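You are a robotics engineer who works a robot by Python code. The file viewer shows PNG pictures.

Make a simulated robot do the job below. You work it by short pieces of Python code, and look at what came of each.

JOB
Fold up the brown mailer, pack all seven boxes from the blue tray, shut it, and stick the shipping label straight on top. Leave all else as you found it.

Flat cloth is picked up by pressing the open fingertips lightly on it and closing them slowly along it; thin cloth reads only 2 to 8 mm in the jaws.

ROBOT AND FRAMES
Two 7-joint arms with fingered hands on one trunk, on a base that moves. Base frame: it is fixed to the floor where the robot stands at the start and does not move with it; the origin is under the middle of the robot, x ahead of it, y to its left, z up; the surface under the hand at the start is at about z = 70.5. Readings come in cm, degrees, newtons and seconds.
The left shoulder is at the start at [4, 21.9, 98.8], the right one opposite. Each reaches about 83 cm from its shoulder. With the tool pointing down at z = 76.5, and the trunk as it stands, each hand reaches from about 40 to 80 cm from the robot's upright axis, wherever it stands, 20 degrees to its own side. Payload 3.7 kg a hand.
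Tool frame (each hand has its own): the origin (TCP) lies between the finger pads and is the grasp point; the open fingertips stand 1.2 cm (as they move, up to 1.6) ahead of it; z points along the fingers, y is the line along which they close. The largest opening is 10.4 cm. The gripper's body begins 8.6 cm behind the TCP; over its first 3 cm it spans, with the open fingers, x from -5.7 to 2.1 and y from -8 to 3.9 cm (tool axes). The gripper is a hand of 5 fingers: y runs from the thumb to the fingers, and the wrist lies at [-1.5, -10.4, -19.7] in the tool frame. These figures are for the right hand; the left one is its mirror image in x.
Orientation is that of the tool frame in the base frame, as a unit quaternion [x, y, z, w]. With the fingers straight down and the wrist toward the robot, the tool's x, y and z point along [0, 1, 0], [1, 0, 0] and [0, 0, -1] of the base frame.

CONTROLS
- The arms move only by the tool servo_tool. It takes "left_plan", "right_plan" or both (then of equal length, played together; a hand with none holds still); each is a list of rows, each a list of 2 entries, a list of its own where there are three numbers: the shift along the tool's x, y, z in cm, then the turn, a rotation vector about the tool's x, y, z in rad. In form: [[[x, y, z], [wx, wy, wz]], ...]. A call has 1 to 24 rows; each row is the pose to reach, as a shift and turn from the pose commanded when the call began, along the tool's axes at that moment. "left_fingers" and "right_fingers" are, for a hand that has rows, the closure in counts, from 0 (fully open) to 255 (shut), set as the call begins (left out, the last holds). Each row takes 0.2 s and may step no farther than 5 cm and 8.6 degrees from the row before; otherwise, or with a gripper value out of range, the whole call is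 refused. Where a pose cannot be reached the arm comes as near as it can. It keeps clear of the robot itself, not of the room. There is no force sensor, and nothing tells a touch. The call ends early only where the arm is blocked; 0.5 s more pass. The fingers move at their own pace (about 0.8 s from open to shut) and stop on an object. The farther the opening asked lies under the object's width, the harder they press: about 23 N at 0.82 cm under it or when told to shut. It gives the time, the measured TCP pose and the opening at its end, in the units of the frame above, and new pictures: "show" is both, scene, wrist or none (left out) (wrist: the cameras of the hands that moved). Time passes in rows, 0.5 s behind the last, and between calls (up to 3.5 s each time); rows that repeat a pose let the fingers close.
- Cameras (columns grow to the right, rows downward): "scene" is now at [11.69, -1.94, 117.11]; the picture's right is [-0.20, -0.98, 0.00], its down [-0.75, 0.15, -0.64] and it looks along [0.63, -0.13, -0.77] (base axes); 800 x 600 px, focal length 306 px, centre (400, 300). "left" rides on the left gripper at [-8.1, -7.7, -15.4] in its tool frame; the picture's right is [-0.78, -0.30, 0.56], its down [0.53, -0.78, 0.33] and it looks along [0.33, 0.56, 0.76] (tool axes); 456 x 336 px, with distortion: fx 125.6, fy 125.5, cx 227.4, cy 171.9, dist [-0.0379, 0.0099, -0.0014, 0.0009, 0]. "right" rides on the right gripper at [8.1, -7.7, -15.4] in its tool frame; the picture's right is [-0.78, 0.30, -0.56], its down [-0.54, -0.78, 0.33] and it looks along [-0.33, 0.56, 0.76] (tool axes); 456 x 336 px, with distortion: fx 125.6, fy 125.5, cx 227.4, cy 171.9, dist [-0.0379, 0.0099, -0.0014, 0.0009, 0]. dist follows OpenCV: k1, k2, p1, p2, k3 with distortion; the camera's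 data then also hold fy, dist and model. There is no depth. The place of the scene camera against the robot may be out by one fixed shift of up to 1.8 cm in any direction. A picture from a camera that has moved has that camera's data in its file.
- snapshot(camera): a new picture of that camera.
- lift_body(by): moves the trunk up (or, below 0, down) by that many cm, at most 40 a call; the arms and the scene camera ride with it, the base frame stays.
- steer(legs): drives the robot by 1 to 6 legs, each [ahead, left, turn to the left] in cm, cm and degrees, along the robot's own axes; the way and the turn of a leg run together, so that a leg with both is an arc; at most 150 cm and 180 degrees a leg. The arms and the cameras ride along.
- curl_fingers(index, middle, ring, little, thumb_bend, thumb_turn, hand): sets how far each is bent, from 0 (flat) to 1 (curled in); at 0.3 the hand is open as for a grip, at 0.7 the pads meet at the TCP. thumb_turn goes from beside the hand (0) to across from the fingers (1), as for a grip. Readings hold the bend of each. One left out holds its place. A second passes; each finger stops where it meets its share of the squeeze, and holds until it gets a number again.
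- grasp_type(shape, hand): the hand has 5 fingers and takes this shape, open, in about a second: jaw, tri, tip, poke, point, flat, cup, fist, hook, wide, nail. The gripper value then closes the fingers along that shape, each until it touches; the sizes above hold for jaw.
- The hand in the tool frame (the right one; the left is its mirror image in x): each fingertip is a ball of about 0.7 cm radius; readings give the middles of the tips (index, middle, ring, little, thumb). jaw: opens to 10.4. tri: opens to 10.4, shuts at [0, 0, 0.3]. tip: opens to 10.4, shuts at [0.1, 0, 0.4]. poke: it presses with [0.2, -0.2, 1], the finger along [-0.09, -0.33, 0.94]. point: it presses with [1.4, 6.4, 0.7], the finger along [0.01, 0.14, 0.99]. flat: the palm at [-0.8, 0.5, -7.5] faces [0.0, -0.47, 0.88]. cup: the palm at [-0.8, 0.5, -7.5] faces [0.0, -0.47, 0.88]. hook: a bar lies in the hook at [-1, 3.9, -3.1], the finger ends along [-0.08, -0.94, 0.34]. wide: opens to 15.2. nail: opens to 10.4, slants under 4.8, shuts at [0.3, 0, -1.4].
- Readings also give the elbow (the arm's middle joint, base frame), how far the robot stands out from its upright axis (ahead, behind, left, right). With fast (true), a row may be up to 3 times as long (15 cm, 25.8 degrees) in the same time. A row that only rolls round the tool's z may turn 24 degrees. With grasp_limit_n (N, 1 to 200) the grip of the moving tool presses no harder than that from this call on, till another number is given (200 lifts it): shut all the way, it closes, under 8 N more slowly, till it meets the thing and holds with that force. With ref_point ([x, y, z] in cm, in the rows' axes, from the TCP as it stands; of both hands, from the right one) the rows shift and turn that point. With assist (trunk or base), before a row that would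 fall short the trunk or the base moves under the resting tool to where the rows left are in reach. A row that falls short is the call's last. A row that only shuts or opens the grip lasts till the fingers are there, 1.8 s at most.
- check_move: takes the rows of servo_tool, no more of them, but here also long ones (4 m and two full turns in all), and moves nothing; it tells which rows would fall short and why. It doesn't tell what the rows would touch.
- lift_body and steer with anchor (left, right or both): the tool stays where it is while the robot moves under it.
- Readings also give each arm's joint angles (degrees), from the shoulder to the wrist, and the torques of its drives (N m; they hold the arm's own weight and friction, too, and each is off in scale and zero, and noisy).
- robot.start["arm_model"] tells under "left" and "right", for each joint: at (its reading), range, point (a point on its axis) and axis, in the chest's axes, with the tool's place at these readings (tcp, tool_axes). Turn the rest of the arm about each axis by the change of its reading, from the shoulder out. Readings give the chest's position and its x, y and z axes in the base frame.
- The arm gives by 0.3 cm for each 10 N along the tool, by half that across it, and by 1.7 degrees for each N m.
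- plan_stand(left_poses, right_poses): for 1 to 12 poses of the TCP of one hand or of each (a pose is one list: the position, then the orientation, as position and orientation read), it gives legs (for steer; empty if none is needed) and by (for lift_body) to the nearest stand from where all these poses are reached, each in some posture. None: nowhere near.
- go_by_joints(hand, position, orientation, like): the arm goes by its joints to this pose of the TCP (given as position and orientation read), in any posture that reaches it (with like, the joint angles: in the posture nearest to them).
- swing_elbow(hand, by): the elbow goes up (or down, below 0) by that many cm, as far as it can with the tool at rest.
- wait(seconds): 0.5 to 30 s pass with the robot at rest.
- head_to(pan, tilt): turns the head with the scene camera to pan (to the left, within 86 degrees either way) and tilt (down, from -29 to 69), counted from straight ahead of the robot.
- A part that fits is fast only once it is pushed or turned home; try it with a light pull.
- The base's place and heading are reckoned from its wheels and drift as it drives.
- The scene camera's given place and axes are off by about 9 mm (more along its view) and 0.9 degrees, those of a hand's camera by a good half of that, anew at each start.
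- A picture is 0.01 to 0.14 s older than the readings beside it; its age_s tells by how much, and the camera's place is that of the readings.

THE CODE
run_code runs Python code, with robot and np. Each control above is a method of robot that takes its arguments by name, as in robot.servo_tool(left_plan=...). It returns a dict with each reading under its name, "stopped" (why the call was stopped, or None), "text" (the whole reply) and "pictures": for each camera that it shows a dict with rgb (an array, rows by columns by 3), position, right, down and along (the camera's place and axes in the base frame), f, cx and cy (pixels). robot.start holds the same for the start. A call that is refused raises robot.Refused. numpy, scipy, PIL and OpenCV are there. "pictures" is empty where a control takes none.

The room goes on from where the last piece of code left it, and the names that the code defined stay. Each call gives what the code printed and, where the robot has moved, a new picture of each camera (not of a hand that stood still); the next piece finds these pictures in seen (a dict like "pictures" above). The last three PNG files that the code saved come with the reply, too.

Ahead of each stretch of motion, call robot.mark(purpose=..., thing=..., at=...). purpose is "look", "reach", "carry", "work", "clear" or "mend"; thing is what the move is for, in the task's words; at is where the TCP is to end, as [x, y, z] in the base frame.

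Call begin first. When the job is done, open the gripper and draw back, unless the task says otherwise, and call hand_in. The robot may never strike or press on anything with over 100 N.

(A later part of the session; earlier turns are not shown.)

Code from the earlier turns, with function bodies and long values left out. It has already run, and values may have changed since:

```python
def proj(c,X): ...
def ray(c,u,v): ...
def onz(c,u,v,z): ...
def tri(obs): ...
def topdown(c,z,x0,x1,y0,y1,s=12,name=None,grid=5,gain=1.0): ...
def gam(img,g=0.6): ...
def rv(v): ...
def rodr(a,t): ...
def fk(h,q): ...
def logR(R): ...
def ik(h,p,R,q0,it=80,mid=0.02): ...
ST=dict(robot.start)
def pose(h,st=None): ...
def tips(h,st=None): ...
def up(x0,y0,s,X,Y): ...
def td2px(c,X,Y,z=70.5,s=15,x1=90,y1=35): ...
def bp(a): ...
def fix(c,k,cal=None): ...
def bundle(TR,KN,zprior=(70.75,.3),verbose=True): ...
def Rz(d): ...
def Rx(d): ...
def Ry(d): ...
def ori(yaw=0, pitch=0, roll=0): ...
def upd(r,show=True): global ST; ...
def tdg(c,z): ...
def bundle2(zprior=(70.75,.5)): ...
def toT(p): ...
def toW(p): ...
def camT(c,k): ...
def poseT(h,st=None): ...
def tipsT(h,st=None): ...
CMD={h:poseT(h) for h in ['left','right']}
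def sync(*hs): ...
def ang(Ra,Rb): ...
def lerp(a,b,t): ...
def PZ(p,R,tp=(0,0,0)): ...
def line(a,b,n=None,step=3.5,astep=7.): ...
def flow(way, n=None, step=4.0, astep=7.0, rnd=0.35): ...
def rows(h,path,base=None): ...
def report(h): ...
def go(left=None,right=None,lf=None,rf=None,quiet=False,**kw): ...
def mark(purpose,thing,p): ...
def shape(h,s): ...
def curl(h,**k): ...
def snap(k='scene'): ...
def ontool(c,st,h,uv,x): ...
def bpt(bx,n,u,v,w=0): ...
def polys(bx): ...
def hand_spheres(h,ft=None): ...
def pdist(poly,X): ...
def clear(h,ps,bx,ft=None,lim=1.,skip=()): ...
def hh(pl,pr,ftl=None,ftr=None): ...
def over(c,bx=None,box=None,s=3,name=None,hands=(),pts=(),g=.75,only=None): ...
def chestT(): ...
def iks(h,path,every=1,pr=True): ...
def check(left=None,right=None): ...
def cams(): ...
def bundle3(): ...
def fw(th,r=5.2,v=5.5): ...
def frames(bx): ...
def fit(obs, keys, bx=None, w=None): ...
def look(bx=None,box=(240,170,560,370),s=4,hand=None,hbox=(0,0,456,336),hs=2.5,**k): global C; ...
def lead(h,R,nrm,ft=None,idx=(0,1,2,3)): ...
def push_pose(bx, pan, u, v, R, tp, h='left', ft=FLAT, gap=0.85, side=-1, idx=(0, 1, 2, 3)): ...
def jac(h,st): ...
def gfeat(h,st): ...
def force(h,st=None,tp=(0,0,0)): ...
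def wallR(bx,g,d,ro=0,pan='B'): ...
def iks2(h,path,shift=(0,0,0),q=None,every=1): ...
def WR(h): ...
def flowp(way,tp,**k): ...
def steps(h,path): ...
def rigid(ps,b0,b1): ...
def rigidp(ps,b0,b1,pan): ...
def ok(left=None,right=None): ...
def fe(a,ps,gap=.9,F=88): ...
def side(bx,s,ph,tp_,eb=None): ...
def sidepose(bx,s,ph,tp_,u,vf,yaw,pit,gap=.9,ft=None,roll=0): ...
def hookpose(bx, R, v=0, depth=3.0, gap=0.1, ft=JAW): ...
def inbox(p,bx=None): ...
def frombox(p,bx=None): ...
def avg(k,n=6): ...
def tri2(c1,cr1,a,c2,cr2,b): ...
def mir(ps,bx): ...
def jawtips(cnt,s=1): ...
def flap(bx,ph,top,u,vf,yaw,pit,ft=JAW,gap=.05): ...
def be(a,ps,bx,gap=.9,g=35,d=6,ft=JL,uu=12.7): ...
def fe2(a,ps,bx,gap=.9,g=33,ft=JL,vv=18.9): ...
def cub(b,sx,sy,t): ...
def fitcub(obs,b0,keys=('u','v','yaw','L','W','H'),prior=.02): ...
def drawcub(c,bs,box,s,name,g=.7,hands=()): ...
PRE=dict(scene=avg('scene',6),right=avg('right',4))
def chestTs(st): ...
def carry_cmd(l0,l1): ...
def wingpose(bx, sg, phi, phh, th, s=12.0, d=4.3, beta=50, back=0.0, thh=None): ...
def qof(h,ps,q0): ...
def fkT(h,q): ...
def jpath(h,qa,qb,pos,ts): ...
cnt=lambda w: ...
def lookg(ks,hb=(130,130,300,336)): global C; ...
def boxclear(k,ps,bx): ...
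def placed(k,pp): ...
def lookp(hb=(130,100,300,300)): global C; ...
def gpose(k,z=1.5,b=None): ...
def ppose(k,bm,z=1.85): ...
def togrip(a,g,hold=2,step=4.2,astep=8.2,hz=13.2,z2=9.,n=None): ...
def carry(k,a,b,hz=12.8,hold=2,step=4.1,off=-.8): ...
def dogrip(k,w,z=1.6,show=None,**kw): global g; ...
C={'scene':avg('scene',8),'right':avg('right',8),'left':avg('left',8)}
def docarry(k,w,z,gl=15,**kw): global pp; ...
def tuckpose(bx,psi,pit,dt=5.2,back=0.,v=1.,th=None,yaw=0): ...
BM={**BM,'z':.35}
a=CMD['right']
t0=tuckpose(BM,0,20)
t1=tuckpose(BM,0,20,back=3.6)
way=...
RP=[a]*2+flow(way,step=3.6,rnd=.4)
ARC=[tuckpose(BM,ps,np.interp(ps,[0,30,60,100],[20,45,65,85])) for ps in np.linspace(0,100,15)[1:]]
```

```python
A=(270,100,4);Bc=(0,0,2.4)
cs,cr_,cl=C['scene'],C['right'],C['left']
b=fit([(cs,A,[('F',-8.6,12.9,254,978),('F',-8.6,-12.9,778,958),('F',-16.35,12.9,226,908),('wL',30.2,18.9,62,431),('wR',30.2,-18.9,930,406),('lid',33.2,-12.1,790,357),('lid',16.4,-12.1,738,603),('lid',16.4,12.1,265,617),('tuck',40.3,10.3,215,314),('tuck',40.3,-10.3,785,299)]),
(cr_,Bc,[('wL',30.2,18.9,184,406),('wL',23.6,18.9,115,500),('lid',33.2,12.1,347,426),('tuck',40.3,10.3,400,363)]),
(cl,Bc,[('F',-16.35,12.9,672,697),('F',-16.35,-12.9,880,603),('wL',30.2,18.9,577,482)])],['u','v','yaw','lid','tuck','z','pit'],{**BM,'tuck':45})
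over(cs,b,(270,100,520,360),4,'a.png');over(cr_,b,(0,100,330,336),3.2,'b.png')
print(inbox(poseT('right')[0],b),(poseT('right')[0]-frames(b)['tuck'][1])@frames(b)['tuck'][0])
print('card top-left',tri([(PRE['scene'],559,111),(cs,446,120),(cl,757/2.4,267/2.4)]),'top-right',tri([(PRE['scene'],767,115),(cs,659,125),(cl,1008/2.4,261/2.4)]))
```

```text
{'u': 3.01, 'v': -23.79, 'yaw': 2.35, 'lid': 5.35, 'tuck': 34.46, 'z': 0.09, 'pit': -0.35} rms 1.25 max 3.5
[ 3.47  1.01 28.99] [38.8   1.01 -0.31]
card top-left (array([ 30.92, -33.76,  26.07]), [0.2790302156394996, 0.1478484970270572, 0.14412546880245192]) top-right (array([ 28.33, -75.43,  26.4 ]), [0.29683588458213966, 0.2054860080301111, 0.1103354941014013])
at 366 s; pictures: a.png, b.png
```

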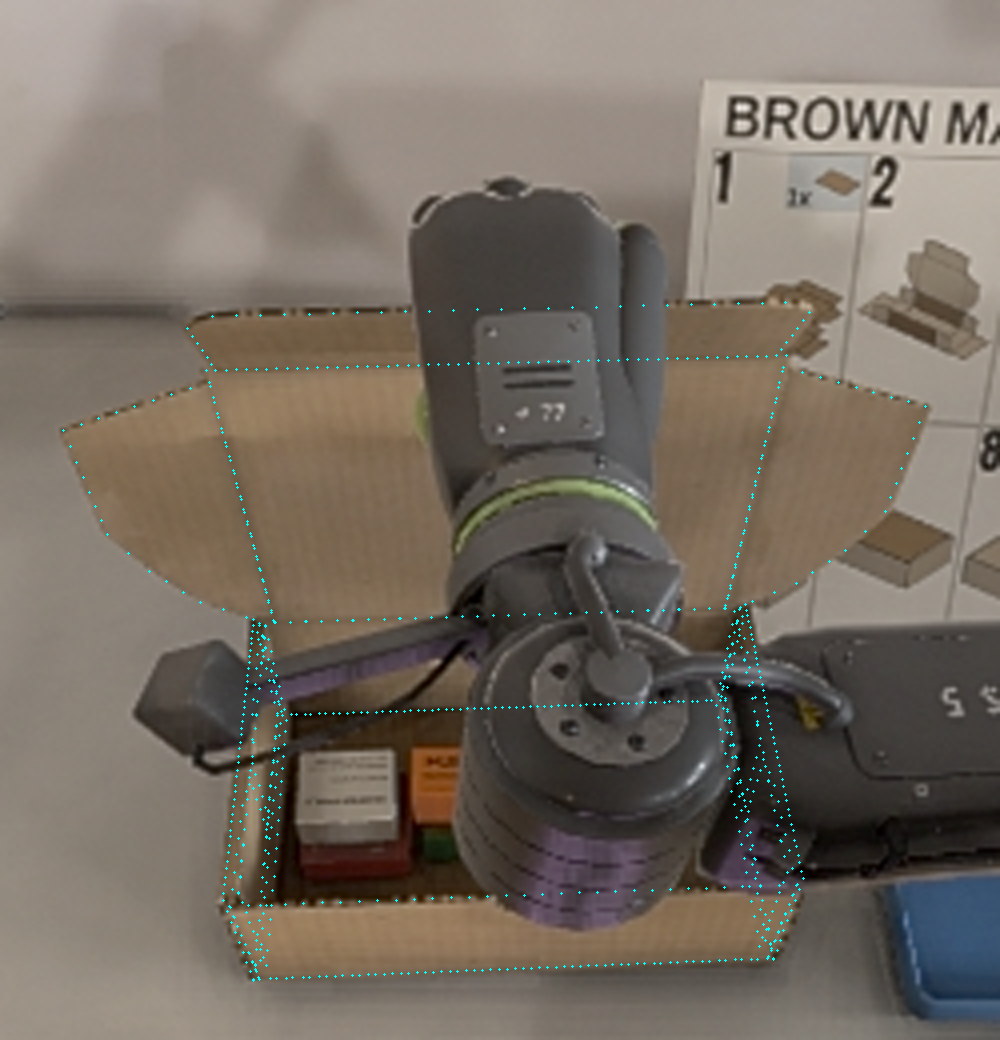

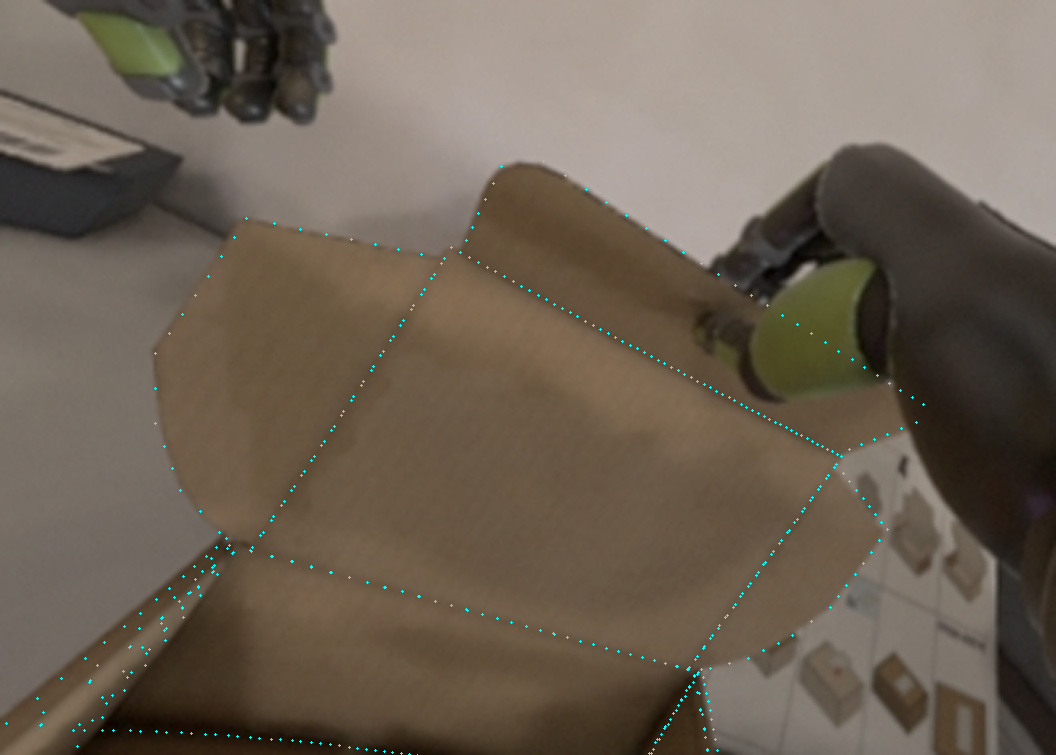

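```python
B1={**b,'pit':0,'z':.1}
def tp2(ps,th,pit,dz): 
    p,R=tuckpose(B1,ps,pit,dt=5.5,th=th,yaw=1.2);return (p+[0,0,dz],R)
PS=np.linspace(34.5,100,10)[1:]
ARC2=[tp2(ps,np.interp(ps,[34.5,70,100],[5.35,-2,-4]),np.interp(ps,[34.5,70,100],[58.3,76,88]),np.interp(ps,[34.5,60,100],[-.8,-.5,-.35])) for ps in PS]
print([inbox(p[0],B1).round(1) for p in [CMD['right']]+ARC2],steps('right',ARC2),clear('right',ARC2[-1],{**B1,'tuck':100,'lid':-4},ft=jawtips(250),lim=1.5))
if ok(None,ARC2):
    mark('work','tuck flap of the mailer lid (fold)',ARC2[-1][0])
    go(None,ARC2);print(force('right'),ST['right_fingertips'])
    look({**B1,'tuck':100,'lid':-4},box=(270,100,520,360),s=4,hand=['right','left'],hs=2.4,only=['lid','tuck','wL','wR','F'])
```

```text
[array([ 3.8,  0.9, 28.2]), array([ 3.3,  1. , 27.7]), array([ 3.4,  1. , 27.4]), array([ 3.5,  1. , 27. ]), array([ 3.7,  1. , 26.6]), array([ 3.9,  1. , 26.1]), array([ 3.8,  1. , 25.5]), array([ 3.8,  1. , 24.9]), array([ 3.9,  1. , 24.2]), array([ 4.1,  1. , 23.6])] (np.float64(0.73), np.float64(3.81), 9) ['tuck/mid -0.4']
right T [  6.95 -22.55  24.27] err [-0.13  0.07  0.57] rot err [ 0.07 -0.27  0.29] w 0.01 q [  61.   16. -105.   98.  -67.  -97.  106.] tau [9.4, -0.03, 3.65, 1.91, 0.55, 0.23, -0.16]
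[ 17.53   9.68 -37.28] [[0.66, 0.37, 0.35], [-1.06, 0.32, 0.21], [-2.78, 0.32, 0.11], [-4.2, 0.43, -1.27], [0.03, -1.06, 0.22]]
at 368 s; pictures: scene, right, a.png, b.png, c.png
```

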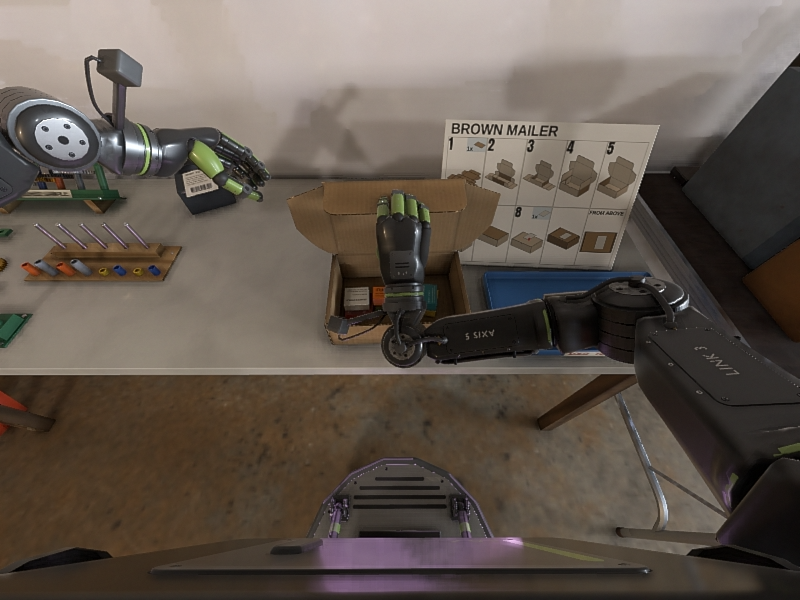

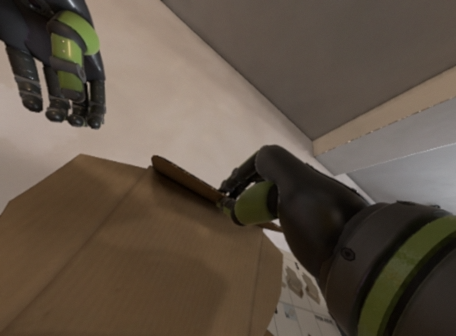

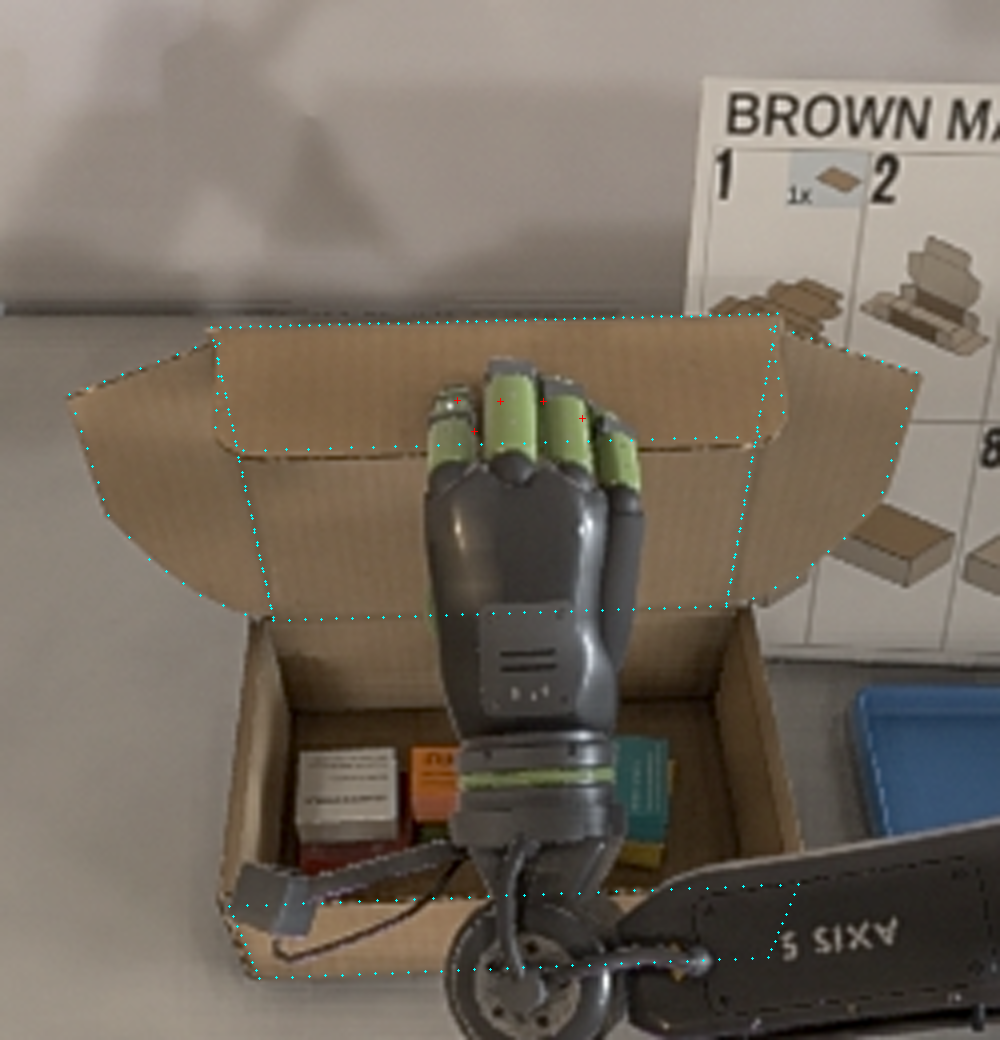

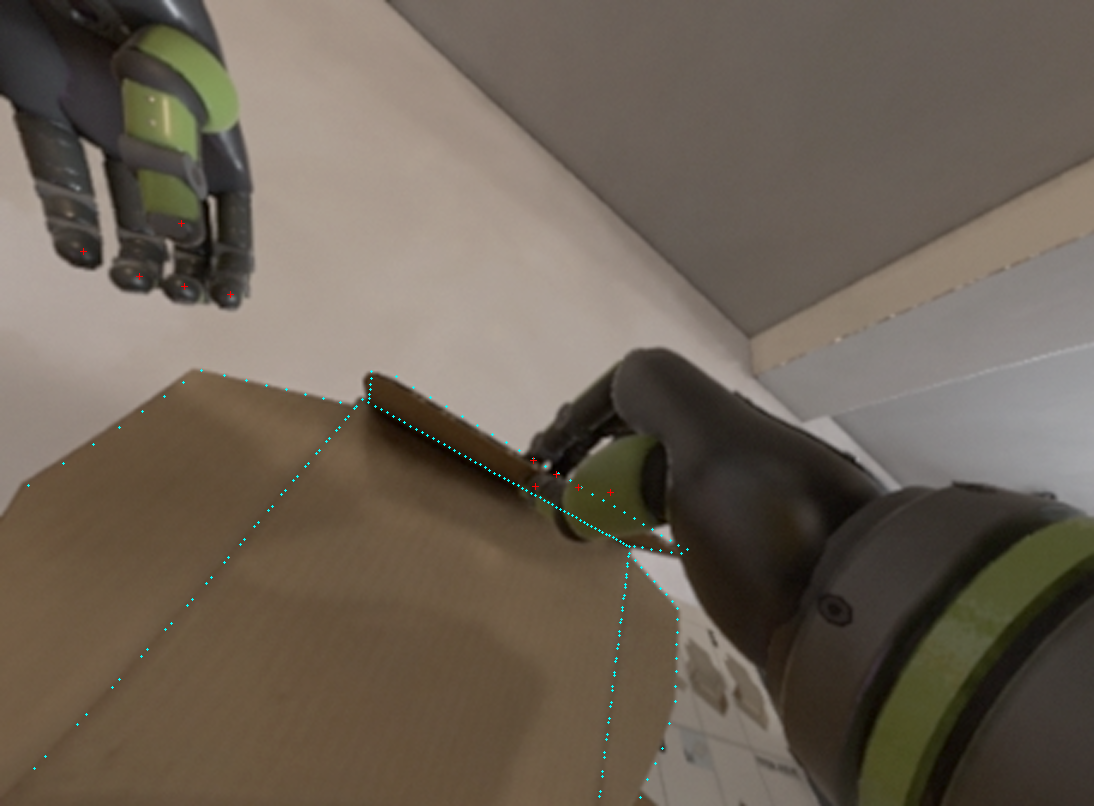

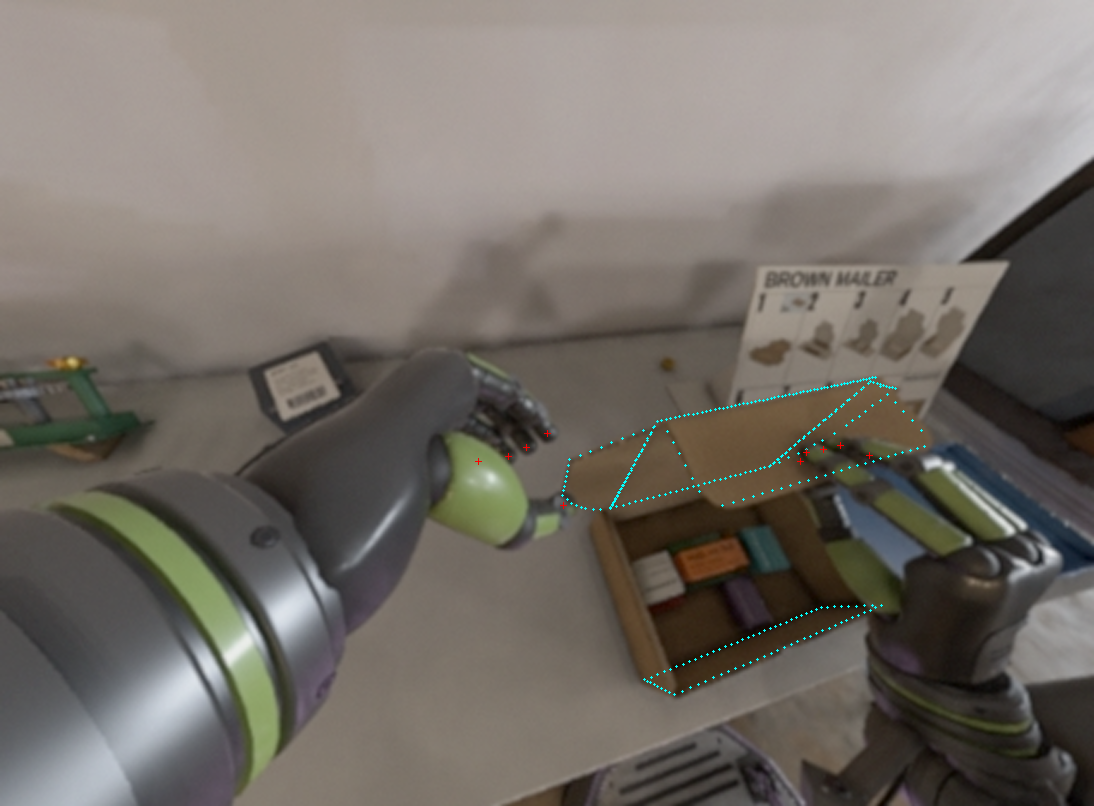

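```python
B2={**B1,'lid':0,'tuck':50,'z':.3}
a=CMD['right']
e1=(a[0]+[.3,0,2.4],ori(3.5,82));e2=(a[0]+[-1.5,0,4.4],ori(3.5,75));e3=(a[0]+[-6,-2,5.5],ori(5,66))
WR=wingpose(B2,-1,0,0,0,back=7)
m=lerp(e3,WR,.62);m=(np.array([3.5,-42.5,28.]),m[1])
RP=[a]+flow([a,e1,e2,e3,m,WR],step=3.2,astep=7.8,rnd=.4)
for p in RP: print(inbox(p[0],B2).round(1),clear('right',p,B2,ft=jawtips(cnt(4)),lim=1.5))
print(steps('right',RP),ok(None,RP));iks('right',RP,every=4);
```

```text
[ 4.1  1.  23.4] ['tuck/mid 0.5']
[ 4.3  1.  25.5] ['tuck/rng -0.7']
[ 2.5  0.9 27.6] ['tuck/idx 0.4']
[-0.3 -0.1 28.5] []
[-1.4 -2.7 28.7] []
[-1.4 -5.5 28.6] []
[-1.2 -8.4 28.4] ['tuck/mid 1.4']
[ -1.  -11.3  28.2] ['tuck/idx 1.2']
[ -0.6 -14.1  28. ] []
[  0.2 -16.5  27.7] []
[  1.3 -18.4  27.3] []
[  3.2 -19.6  26.7] []
[  5.5 -20.1  26. ] []
[  7.5 -20.6  25.5] []
[  8.6 -20.9  25.2] []
(np.float64(3.1), np.float64(7.59), 15) True
0 e0.0 m37(j2) [ 31.  14. -69.  97. -92. -67. 101.] elbow [-25. -52.  13.]
4 e0.0 m12(j4) [ 24.  14. -52. 132. -46. -67.  53.] elbow [-28. -53.  11.]
8 e0.0 m6(j4) [ 30.  41. -27. 138.  17. -71.  59.] elbow [-28. -66.  19.]
12 e0.0 m37(j4) [ 50.  54. -35. 107.  69. -59.  48.] elbow [-26. -71.  28.]
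14 e0.0 m51(j6) [ 57.  48. -38.  90.  81. -64.  38.] elbow [-22. -69.  28.]
at 368 s; pictures: scene
```

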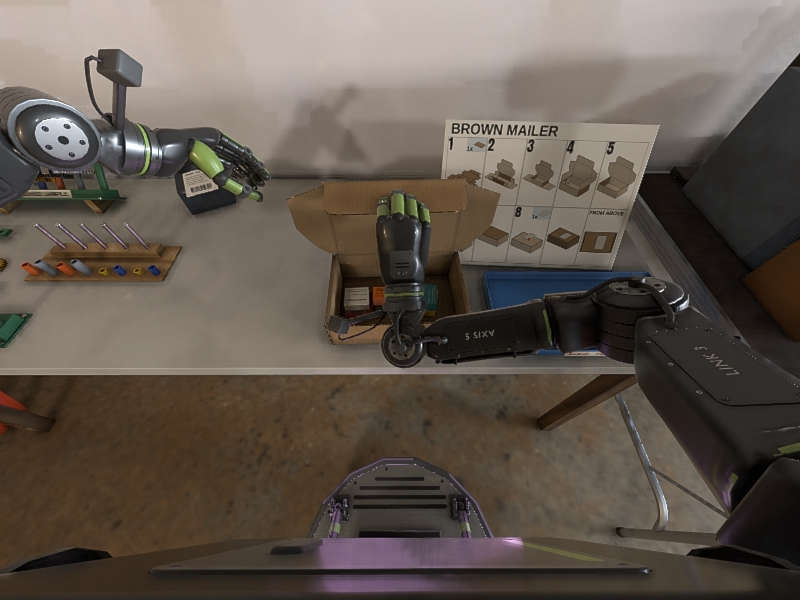

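```python
mark('reach','right wing of the mailer lid',WR[0])
go(None,RP,rf=cnt(4))
look(B2,box=(270,100,520,360),s=4,hand=['right','left'],hs=2.4,only=['lid','tuck','wL','wR','F'])
```

```text
right T [ 12.4  -44.42  25.58] err [-0.06 -0.1   0.12] rot err [ 0.34 -0.06  0.21] w 4.07 q [ 80.  58. -76.  91.  98. -45.  38.] tau [12.58, 1.9, 7.53, 0.83, 0.27, 0.83, -0.27]
at 372 s; pictures: scene, right, a.png, b.png, c.png
```

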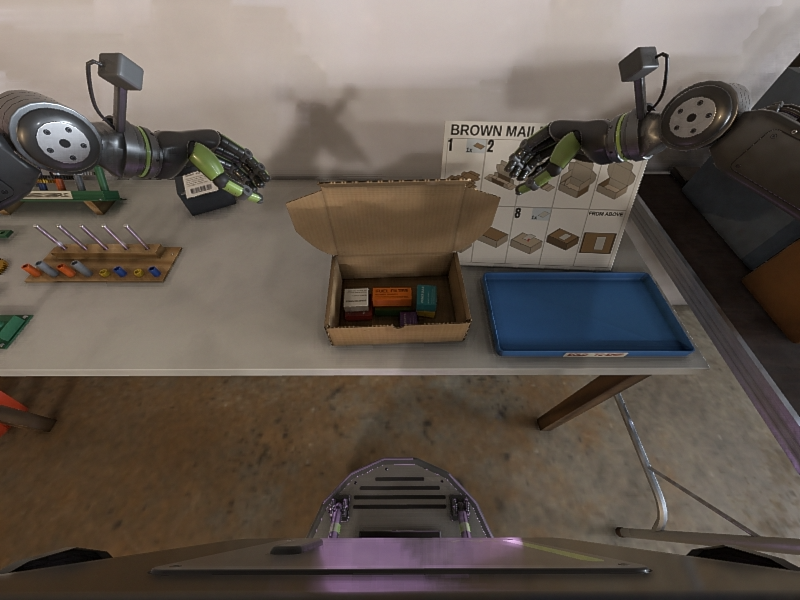

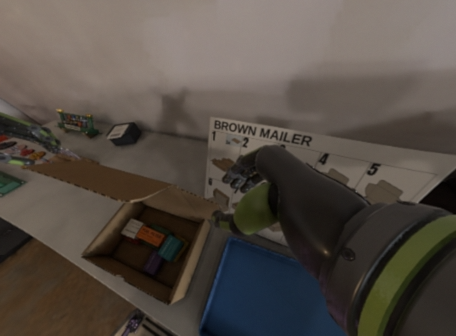

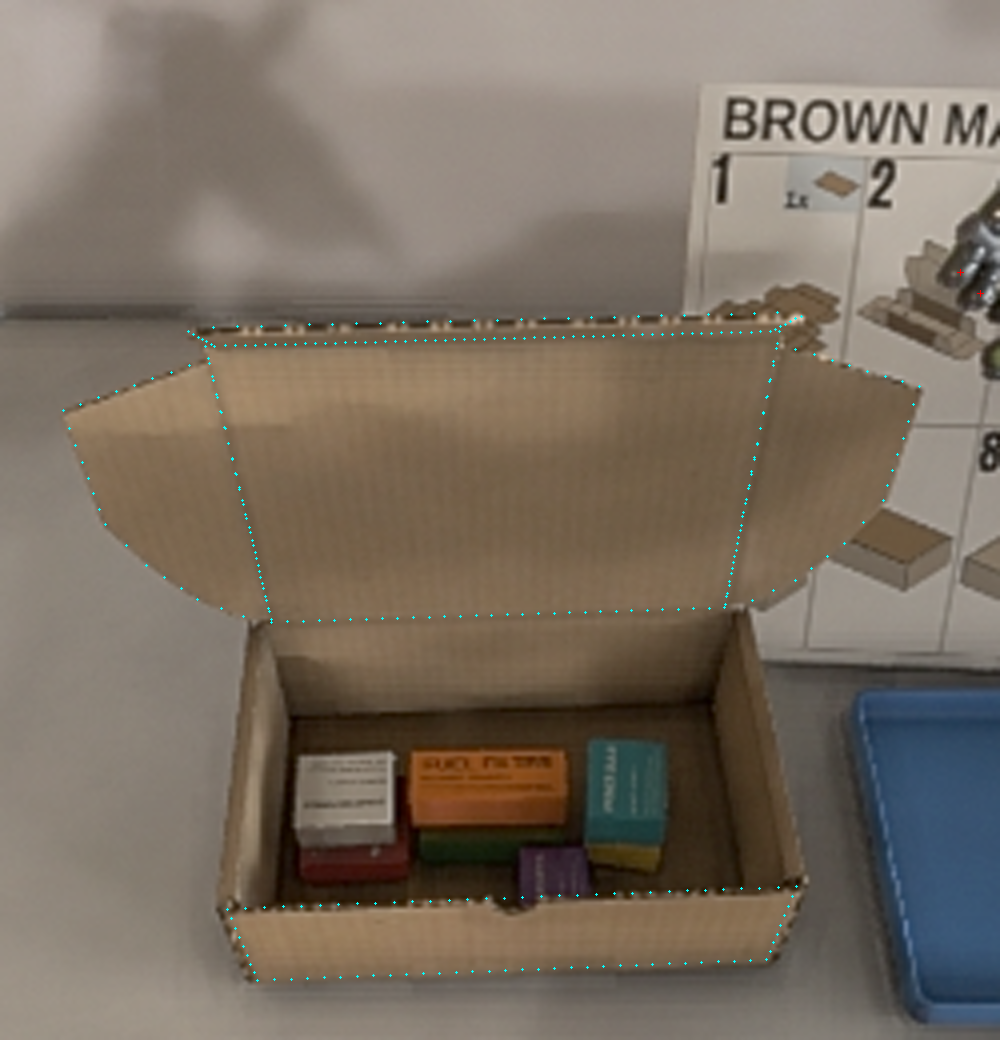

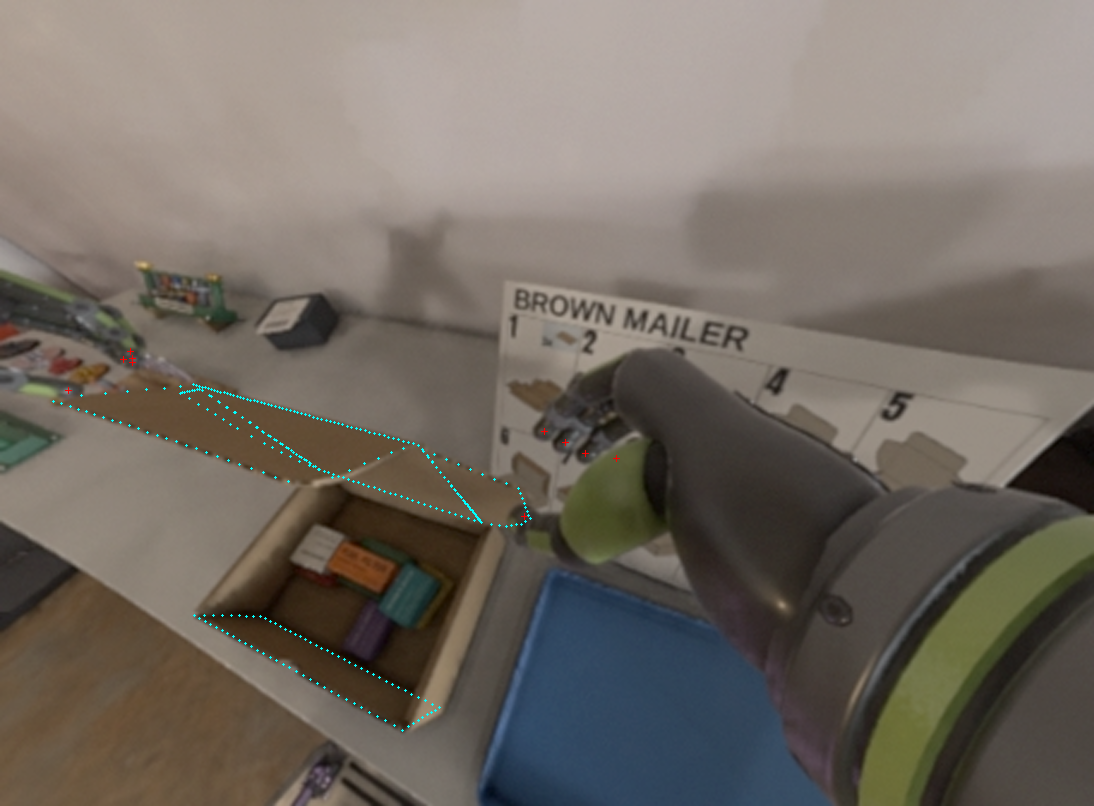

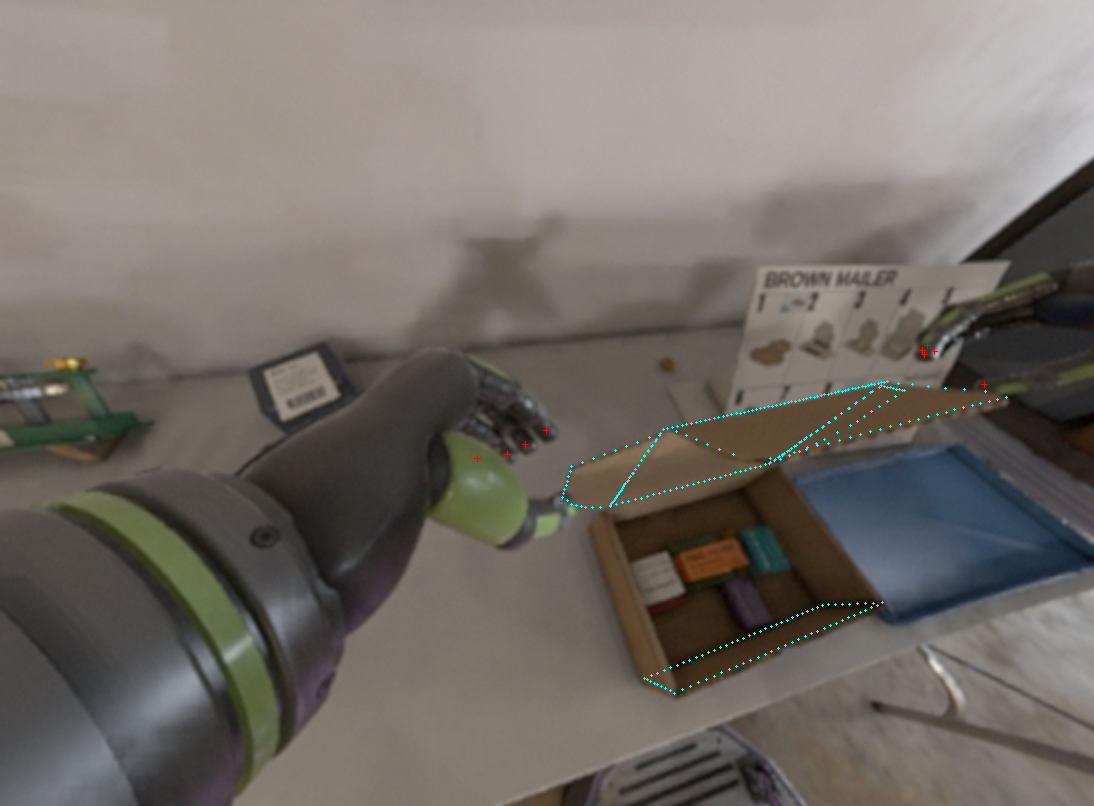

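```python
A=(270,100,4);Bc=(0,0,2.4)
cs,cr_,cl=C['scene'],C['right'],C['left']
B3=fit([(cs,A,[('F',-8.6,12.9,254,980),('F',-8.6,-12.9,772,963),('F',-16.35,12.9,228,910),('F',-16.35,-12.9,800,888),('wL',30.2,18.9,63,411),('wR',30.2,-18.9,922,388),('lid',16.4,-12.1,728,609),('lid',16.4,12.1,268,621),('tuck',40.3,10.3,212,329),('tuck',40.3,-10.3,782,317)]),
(cr_,Bc,[('F',-16.35,12.9,195,614),('F',-16.35,-12.9,404,729),('lid',33.2,-12.1,417,446),('wR',30.2,-18.9,520,487)]),
(cl,Bc,[('F',-16.35,12.9,673,696),('F',-16.35,-12.9,881,604),('wL',30.2,18.9,573,467),('lid',33.2,12.1,667,429)])],['u','v','yaw','lid','tuck','z'],B2)
def wp(bx,sg,phi,phh,th,thh=None,s=13.,d=4.3,back=0.,out=.3,squeeze=0.):
    thh=th if thh is None else thh
    b=np.radians(50);z=np.array([0,np.cos(b),-np.sin(b)]);y=np.array([1.,0,0]);R=np.stack([np.cross(y,z),y,z],1)
    R=Ry(-thh)@Rz(-phh)@R
    p=np.array([8.6,0,7.8])+Ry(-th)@(np.array([0,-12.1,s])+Rz(-phi)@[out,-d,0])-R[:,2]*back+[0,squeeze,0]
    if sg>0: return mir((p,R),bx)
    R0,t0=frames(bx)['base'];return (R0@p+t0,R0@R)
APP={h:flow([CMD[h],wp(B3,sg,0,10,0,back=4.5,out=0),wp(B3,sg,0,10,0,out=.1)],n=6) for h,sg in(('left',1),('right',-1))}
PH=np.linspace(0,92,15)[1:]
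def fold(sg,f): return wp(B3,sg,f,np.interp(f,[0,30,60,92],[10,38,56,66]),np.interp(f,[0,40,92],[0,-4,-4]),thh=0,squeeze=np.interp(f,[0,25,92],[0,.35,.4]))
FO={h:[fold(sg,f) for f in PH] for h,sg in(('left',1),('right',-1))}
for h,sg in(('left',1),('right',-1)):
    print(h,[clear(h,p,B3,ft=jawtips(cnt(4),-sg),lim=.8) for p in APP[h]],steps(h,APP[h]+FO[h]))
    print([clear(h,p,{**B3,'wL':f,'wR':f,'lid':-4},ft=jawtips(250,-sg),lim=.8,skip=('wL','wR')) for p,f in zip(FO[h],PH)])
    iks(h,APP[h]+FO[h],every=5)
print(hh(FO['left'][-1],FO['right'][-1],jawtips(250,-1),jawtips(250)),ok(APP['left']+FO['left'],APP['right']+FO['right']))
```

```text
{'u': 2.98, 'v': -23.85, 'yaw': 2.33, 'lid': 0.22, 'tuck': 50.25, 'z': 0.3} rms 0.60 max 1.3
left [[], [], [], [], [], []] (np.float64(1.68), np.float64(6.13), 20)
[[], [], [], [], [], [], [], [], [], [], [], [], [], []]
0 e0.0 m41(j4) [ 71.  65. -65. 103.  81. -47.  58.] elbow [-27.  25.  35.]
5 e0.0 m39(j4) [ 63.  57. -62. 105.  60. -48.  76.] elbow [-24.  23.  32.]
10 e0.0 m25(j4) [ 51.  44. -50. 119.  25. -83. 111.] elbow [-22.  18.  25.]
15 e0.0 m14(j6) [  27.   -2.  -18.  120.  -24. -101.   78.] elbow [-25.  -4.  12.]
19 e0.0 m12(j6) [  27.  -10.  -21.  116.  -38. -103.   83.] elbow [-26.  -9.  13.]
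right [[], [], [], [], [], []] (np.float64(1.89), np.float64(6.13), 20)
[[], [], [], [], [], [], [], [], [], [], [], [], [], []]
0 e0.0 m51(j4) [ 69.  56. -61.  93.  87. -50.  44.] elbow [-23. -72.  34.]
5 e0.0 m44(j4) [ 63.  52. -62. 100.  65. -48.  67.] elbow [-23. -70.  31.]
10 e0.0 m29(j4) [ 53.  43. -52. 115.  27. -79. 107.] elbow [-21. -67.  26.]
15 e0.0 m12(j6) [  35.   12.  -29.  117.   -9. -103.   93.] elbow [-22. -52.  15.]
19 e0.0 m12(j6) [  29.   -7.  -23.  115.  -32. -103.   84.] elbow [-25. -42.  13.]
(np.float64(5.5), 'wrist', 'wrist') True
at 372 s; pictures: scene
```

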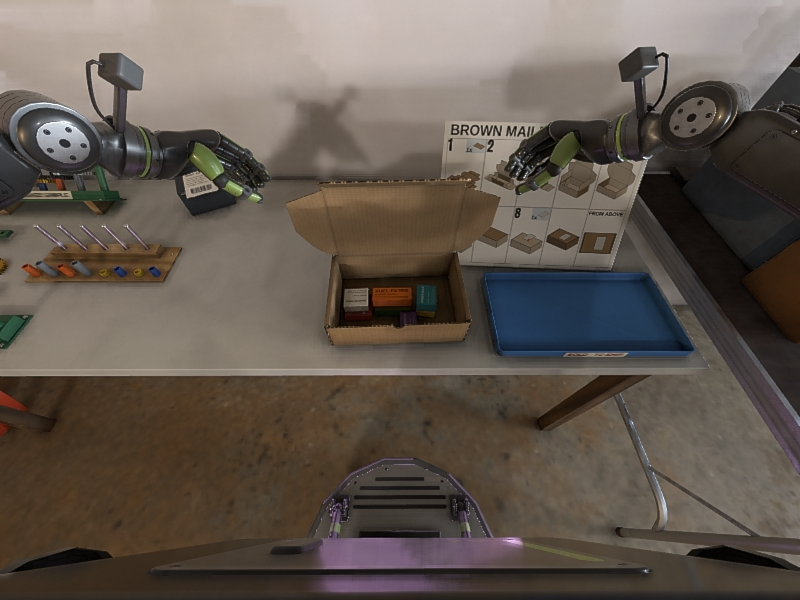

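```python
mark('reach','wings of the mailer lid',APP['right'][-1][0])
go(APP['left'],APP['right'])
look(B3,box=(250,100,540,360),s=3.6,hand=['right','left'],hs=2.4,only=['lid','tuck','wL','wR','F'])
```

```text
left T [10.95 -7.08 21.18] err [-0.05  0.03  0.08] rot err [0.09 0.5  0.33] w 3.23 q [ 78.  60. -82. 106.  62. -41.  82.] tau [14.42, 1.29, 8.14, 2.69, -0.31, 0.75, 0.01]
right T [ 12.27 -40.03  21.21] err [-0.07 -0.15  0.11] rot err [ 0.28 -0.   -0.18] w 4.07 q [ 80.  56. -83. 101.  69. -38.  74.] tau [12.45, 1.8, 7.46, 0.91, -0.12, 0.81, -0.26]
at 374 s; pictures: scene, right, left, a.png, b.png, c.png
```

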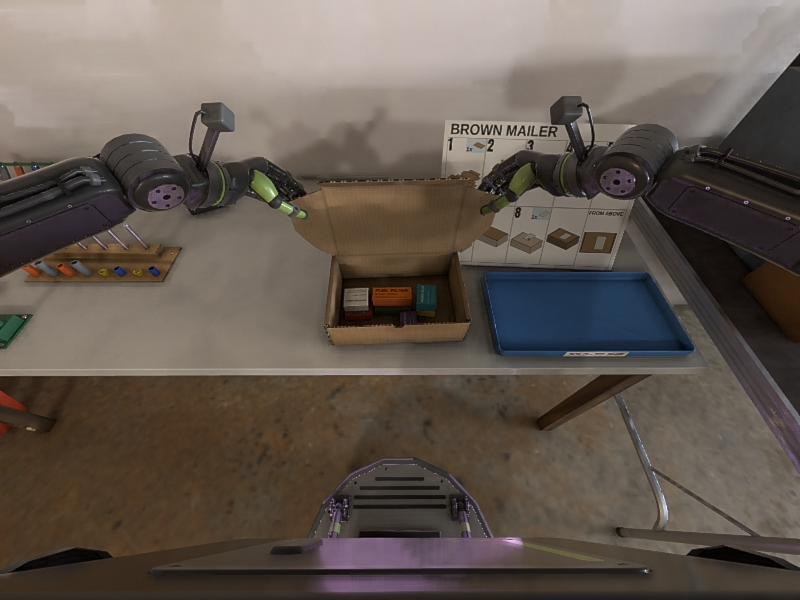

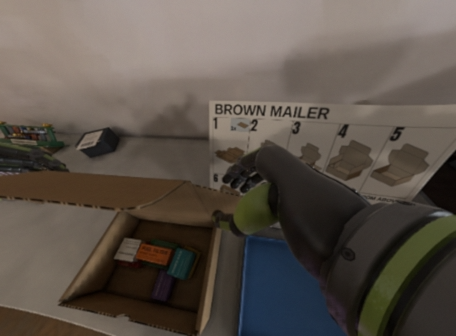

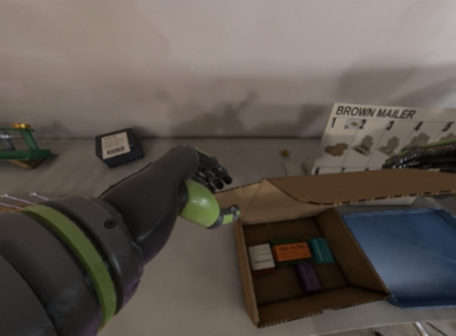

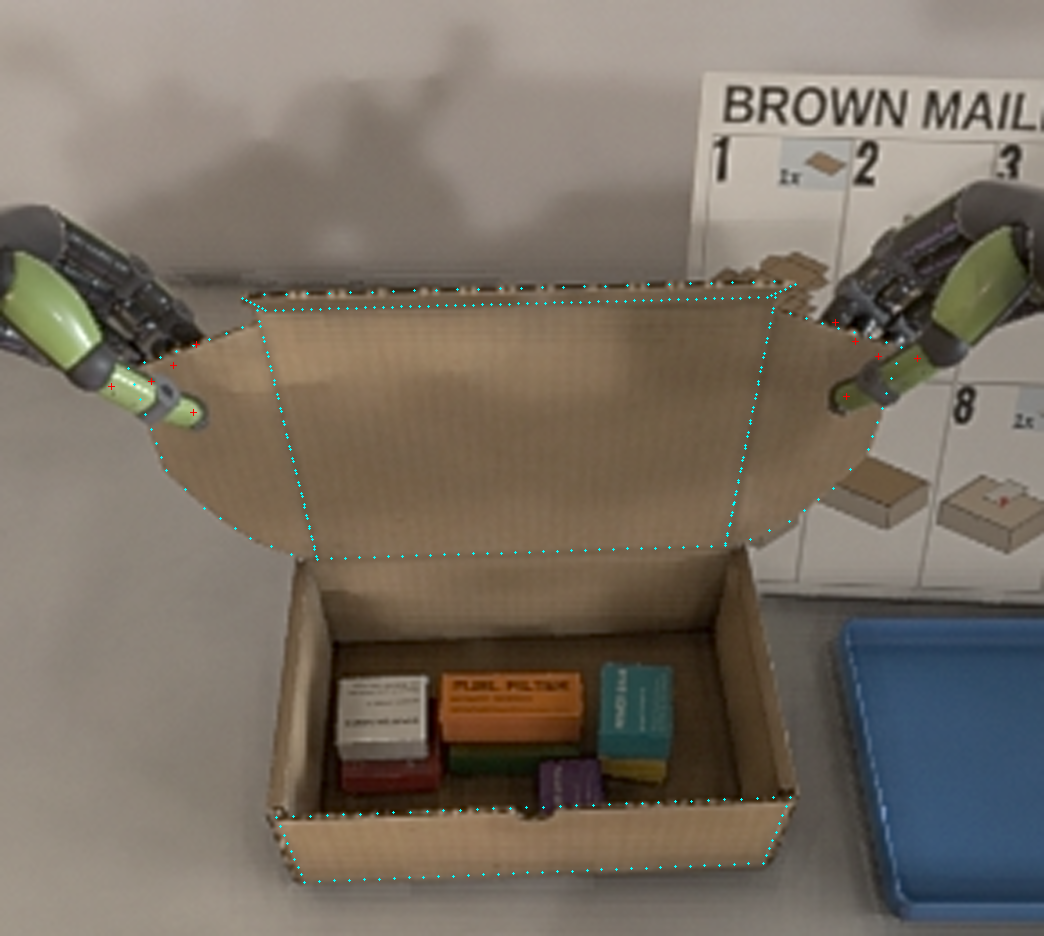

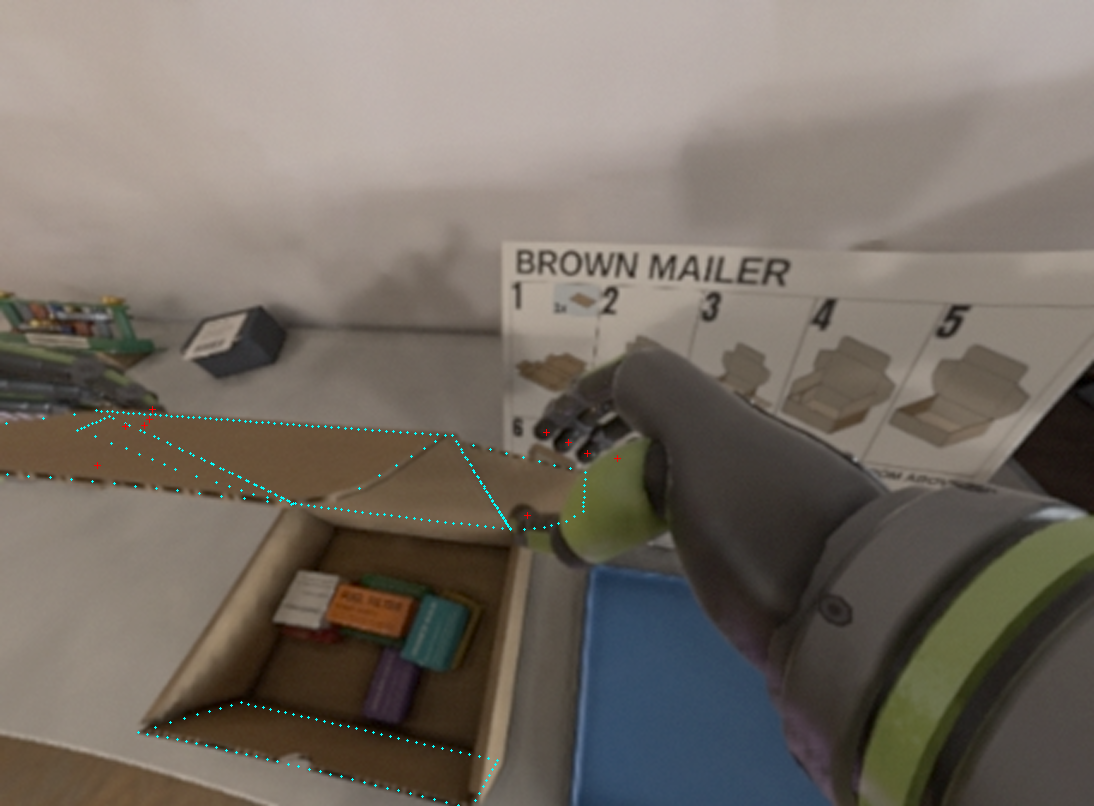

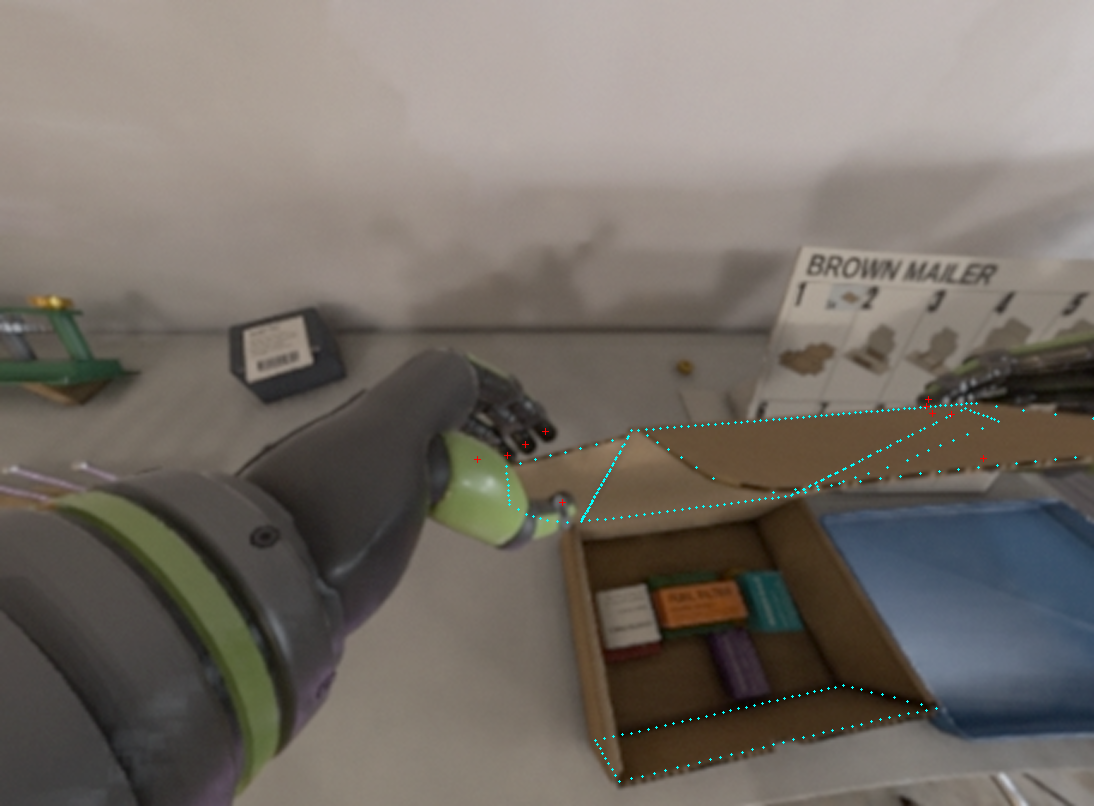

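```python
mark('work','wings of the mailer lid (fold)',FO['right'][-1][0])
go([CMD['left']]+FO['left'],[CMD['right']]+FO['right'],lf=255,rf=255,grasp_limit_n=200)
print(ST['left_fingertips'],ST['right_fingertips'],inbox(poseT('left')[0],B3),inbox(poseT('right')[0],B3))
look({**B3,'wL':92,'wR':92,'lid':-4},box=(250,100,540,360),s=3.6,hand=['right','left'],hs=2.4,only=['lid','tuck','wL','wR','F','sL','sR'])
```

```text
left T [  7.74 -11.27  21.44] err [0.03 0.52 0.07] rot err [-0.04 -0.11  1.44] w 0.0 q [  76.   32.  -82.  117.   28. -112.  154.] tau [16.29, -4.85, 7.15, 4.61, -0.81, 1.83, -0.18]
right T [  8.69 -36.    21.55] err [ 0.02 -0.52  0.18] rot err [ 0.11 -0.57 -0.97] w 0.0 q [  76.   31.  -82.  116.   27. -107.  150.] tau [13.37, -3.92, 6.41, 3.33, -0.53, 1.77, -0.33]
[[-0.62, 0.68, 0.44], [0.97, 0.3, 0.14], [2.74, 0.22, -0.05], [4.33, 0.11, -1.16], [-0.27, -0.78, 0.25]] [[0.61, 0.48, 0.5], [-1.05, 0.14, 0.34], [-2.66, 0.18, -0.14], [-4.2, 0.17, -1.18], [0.4, -0.85, 0.24]] [ 5.26 12.37 21.14] [  5.21 -12.37  21.25]
at 379 s; pictures: scene, right, left, a.png, b.png, c.png
```

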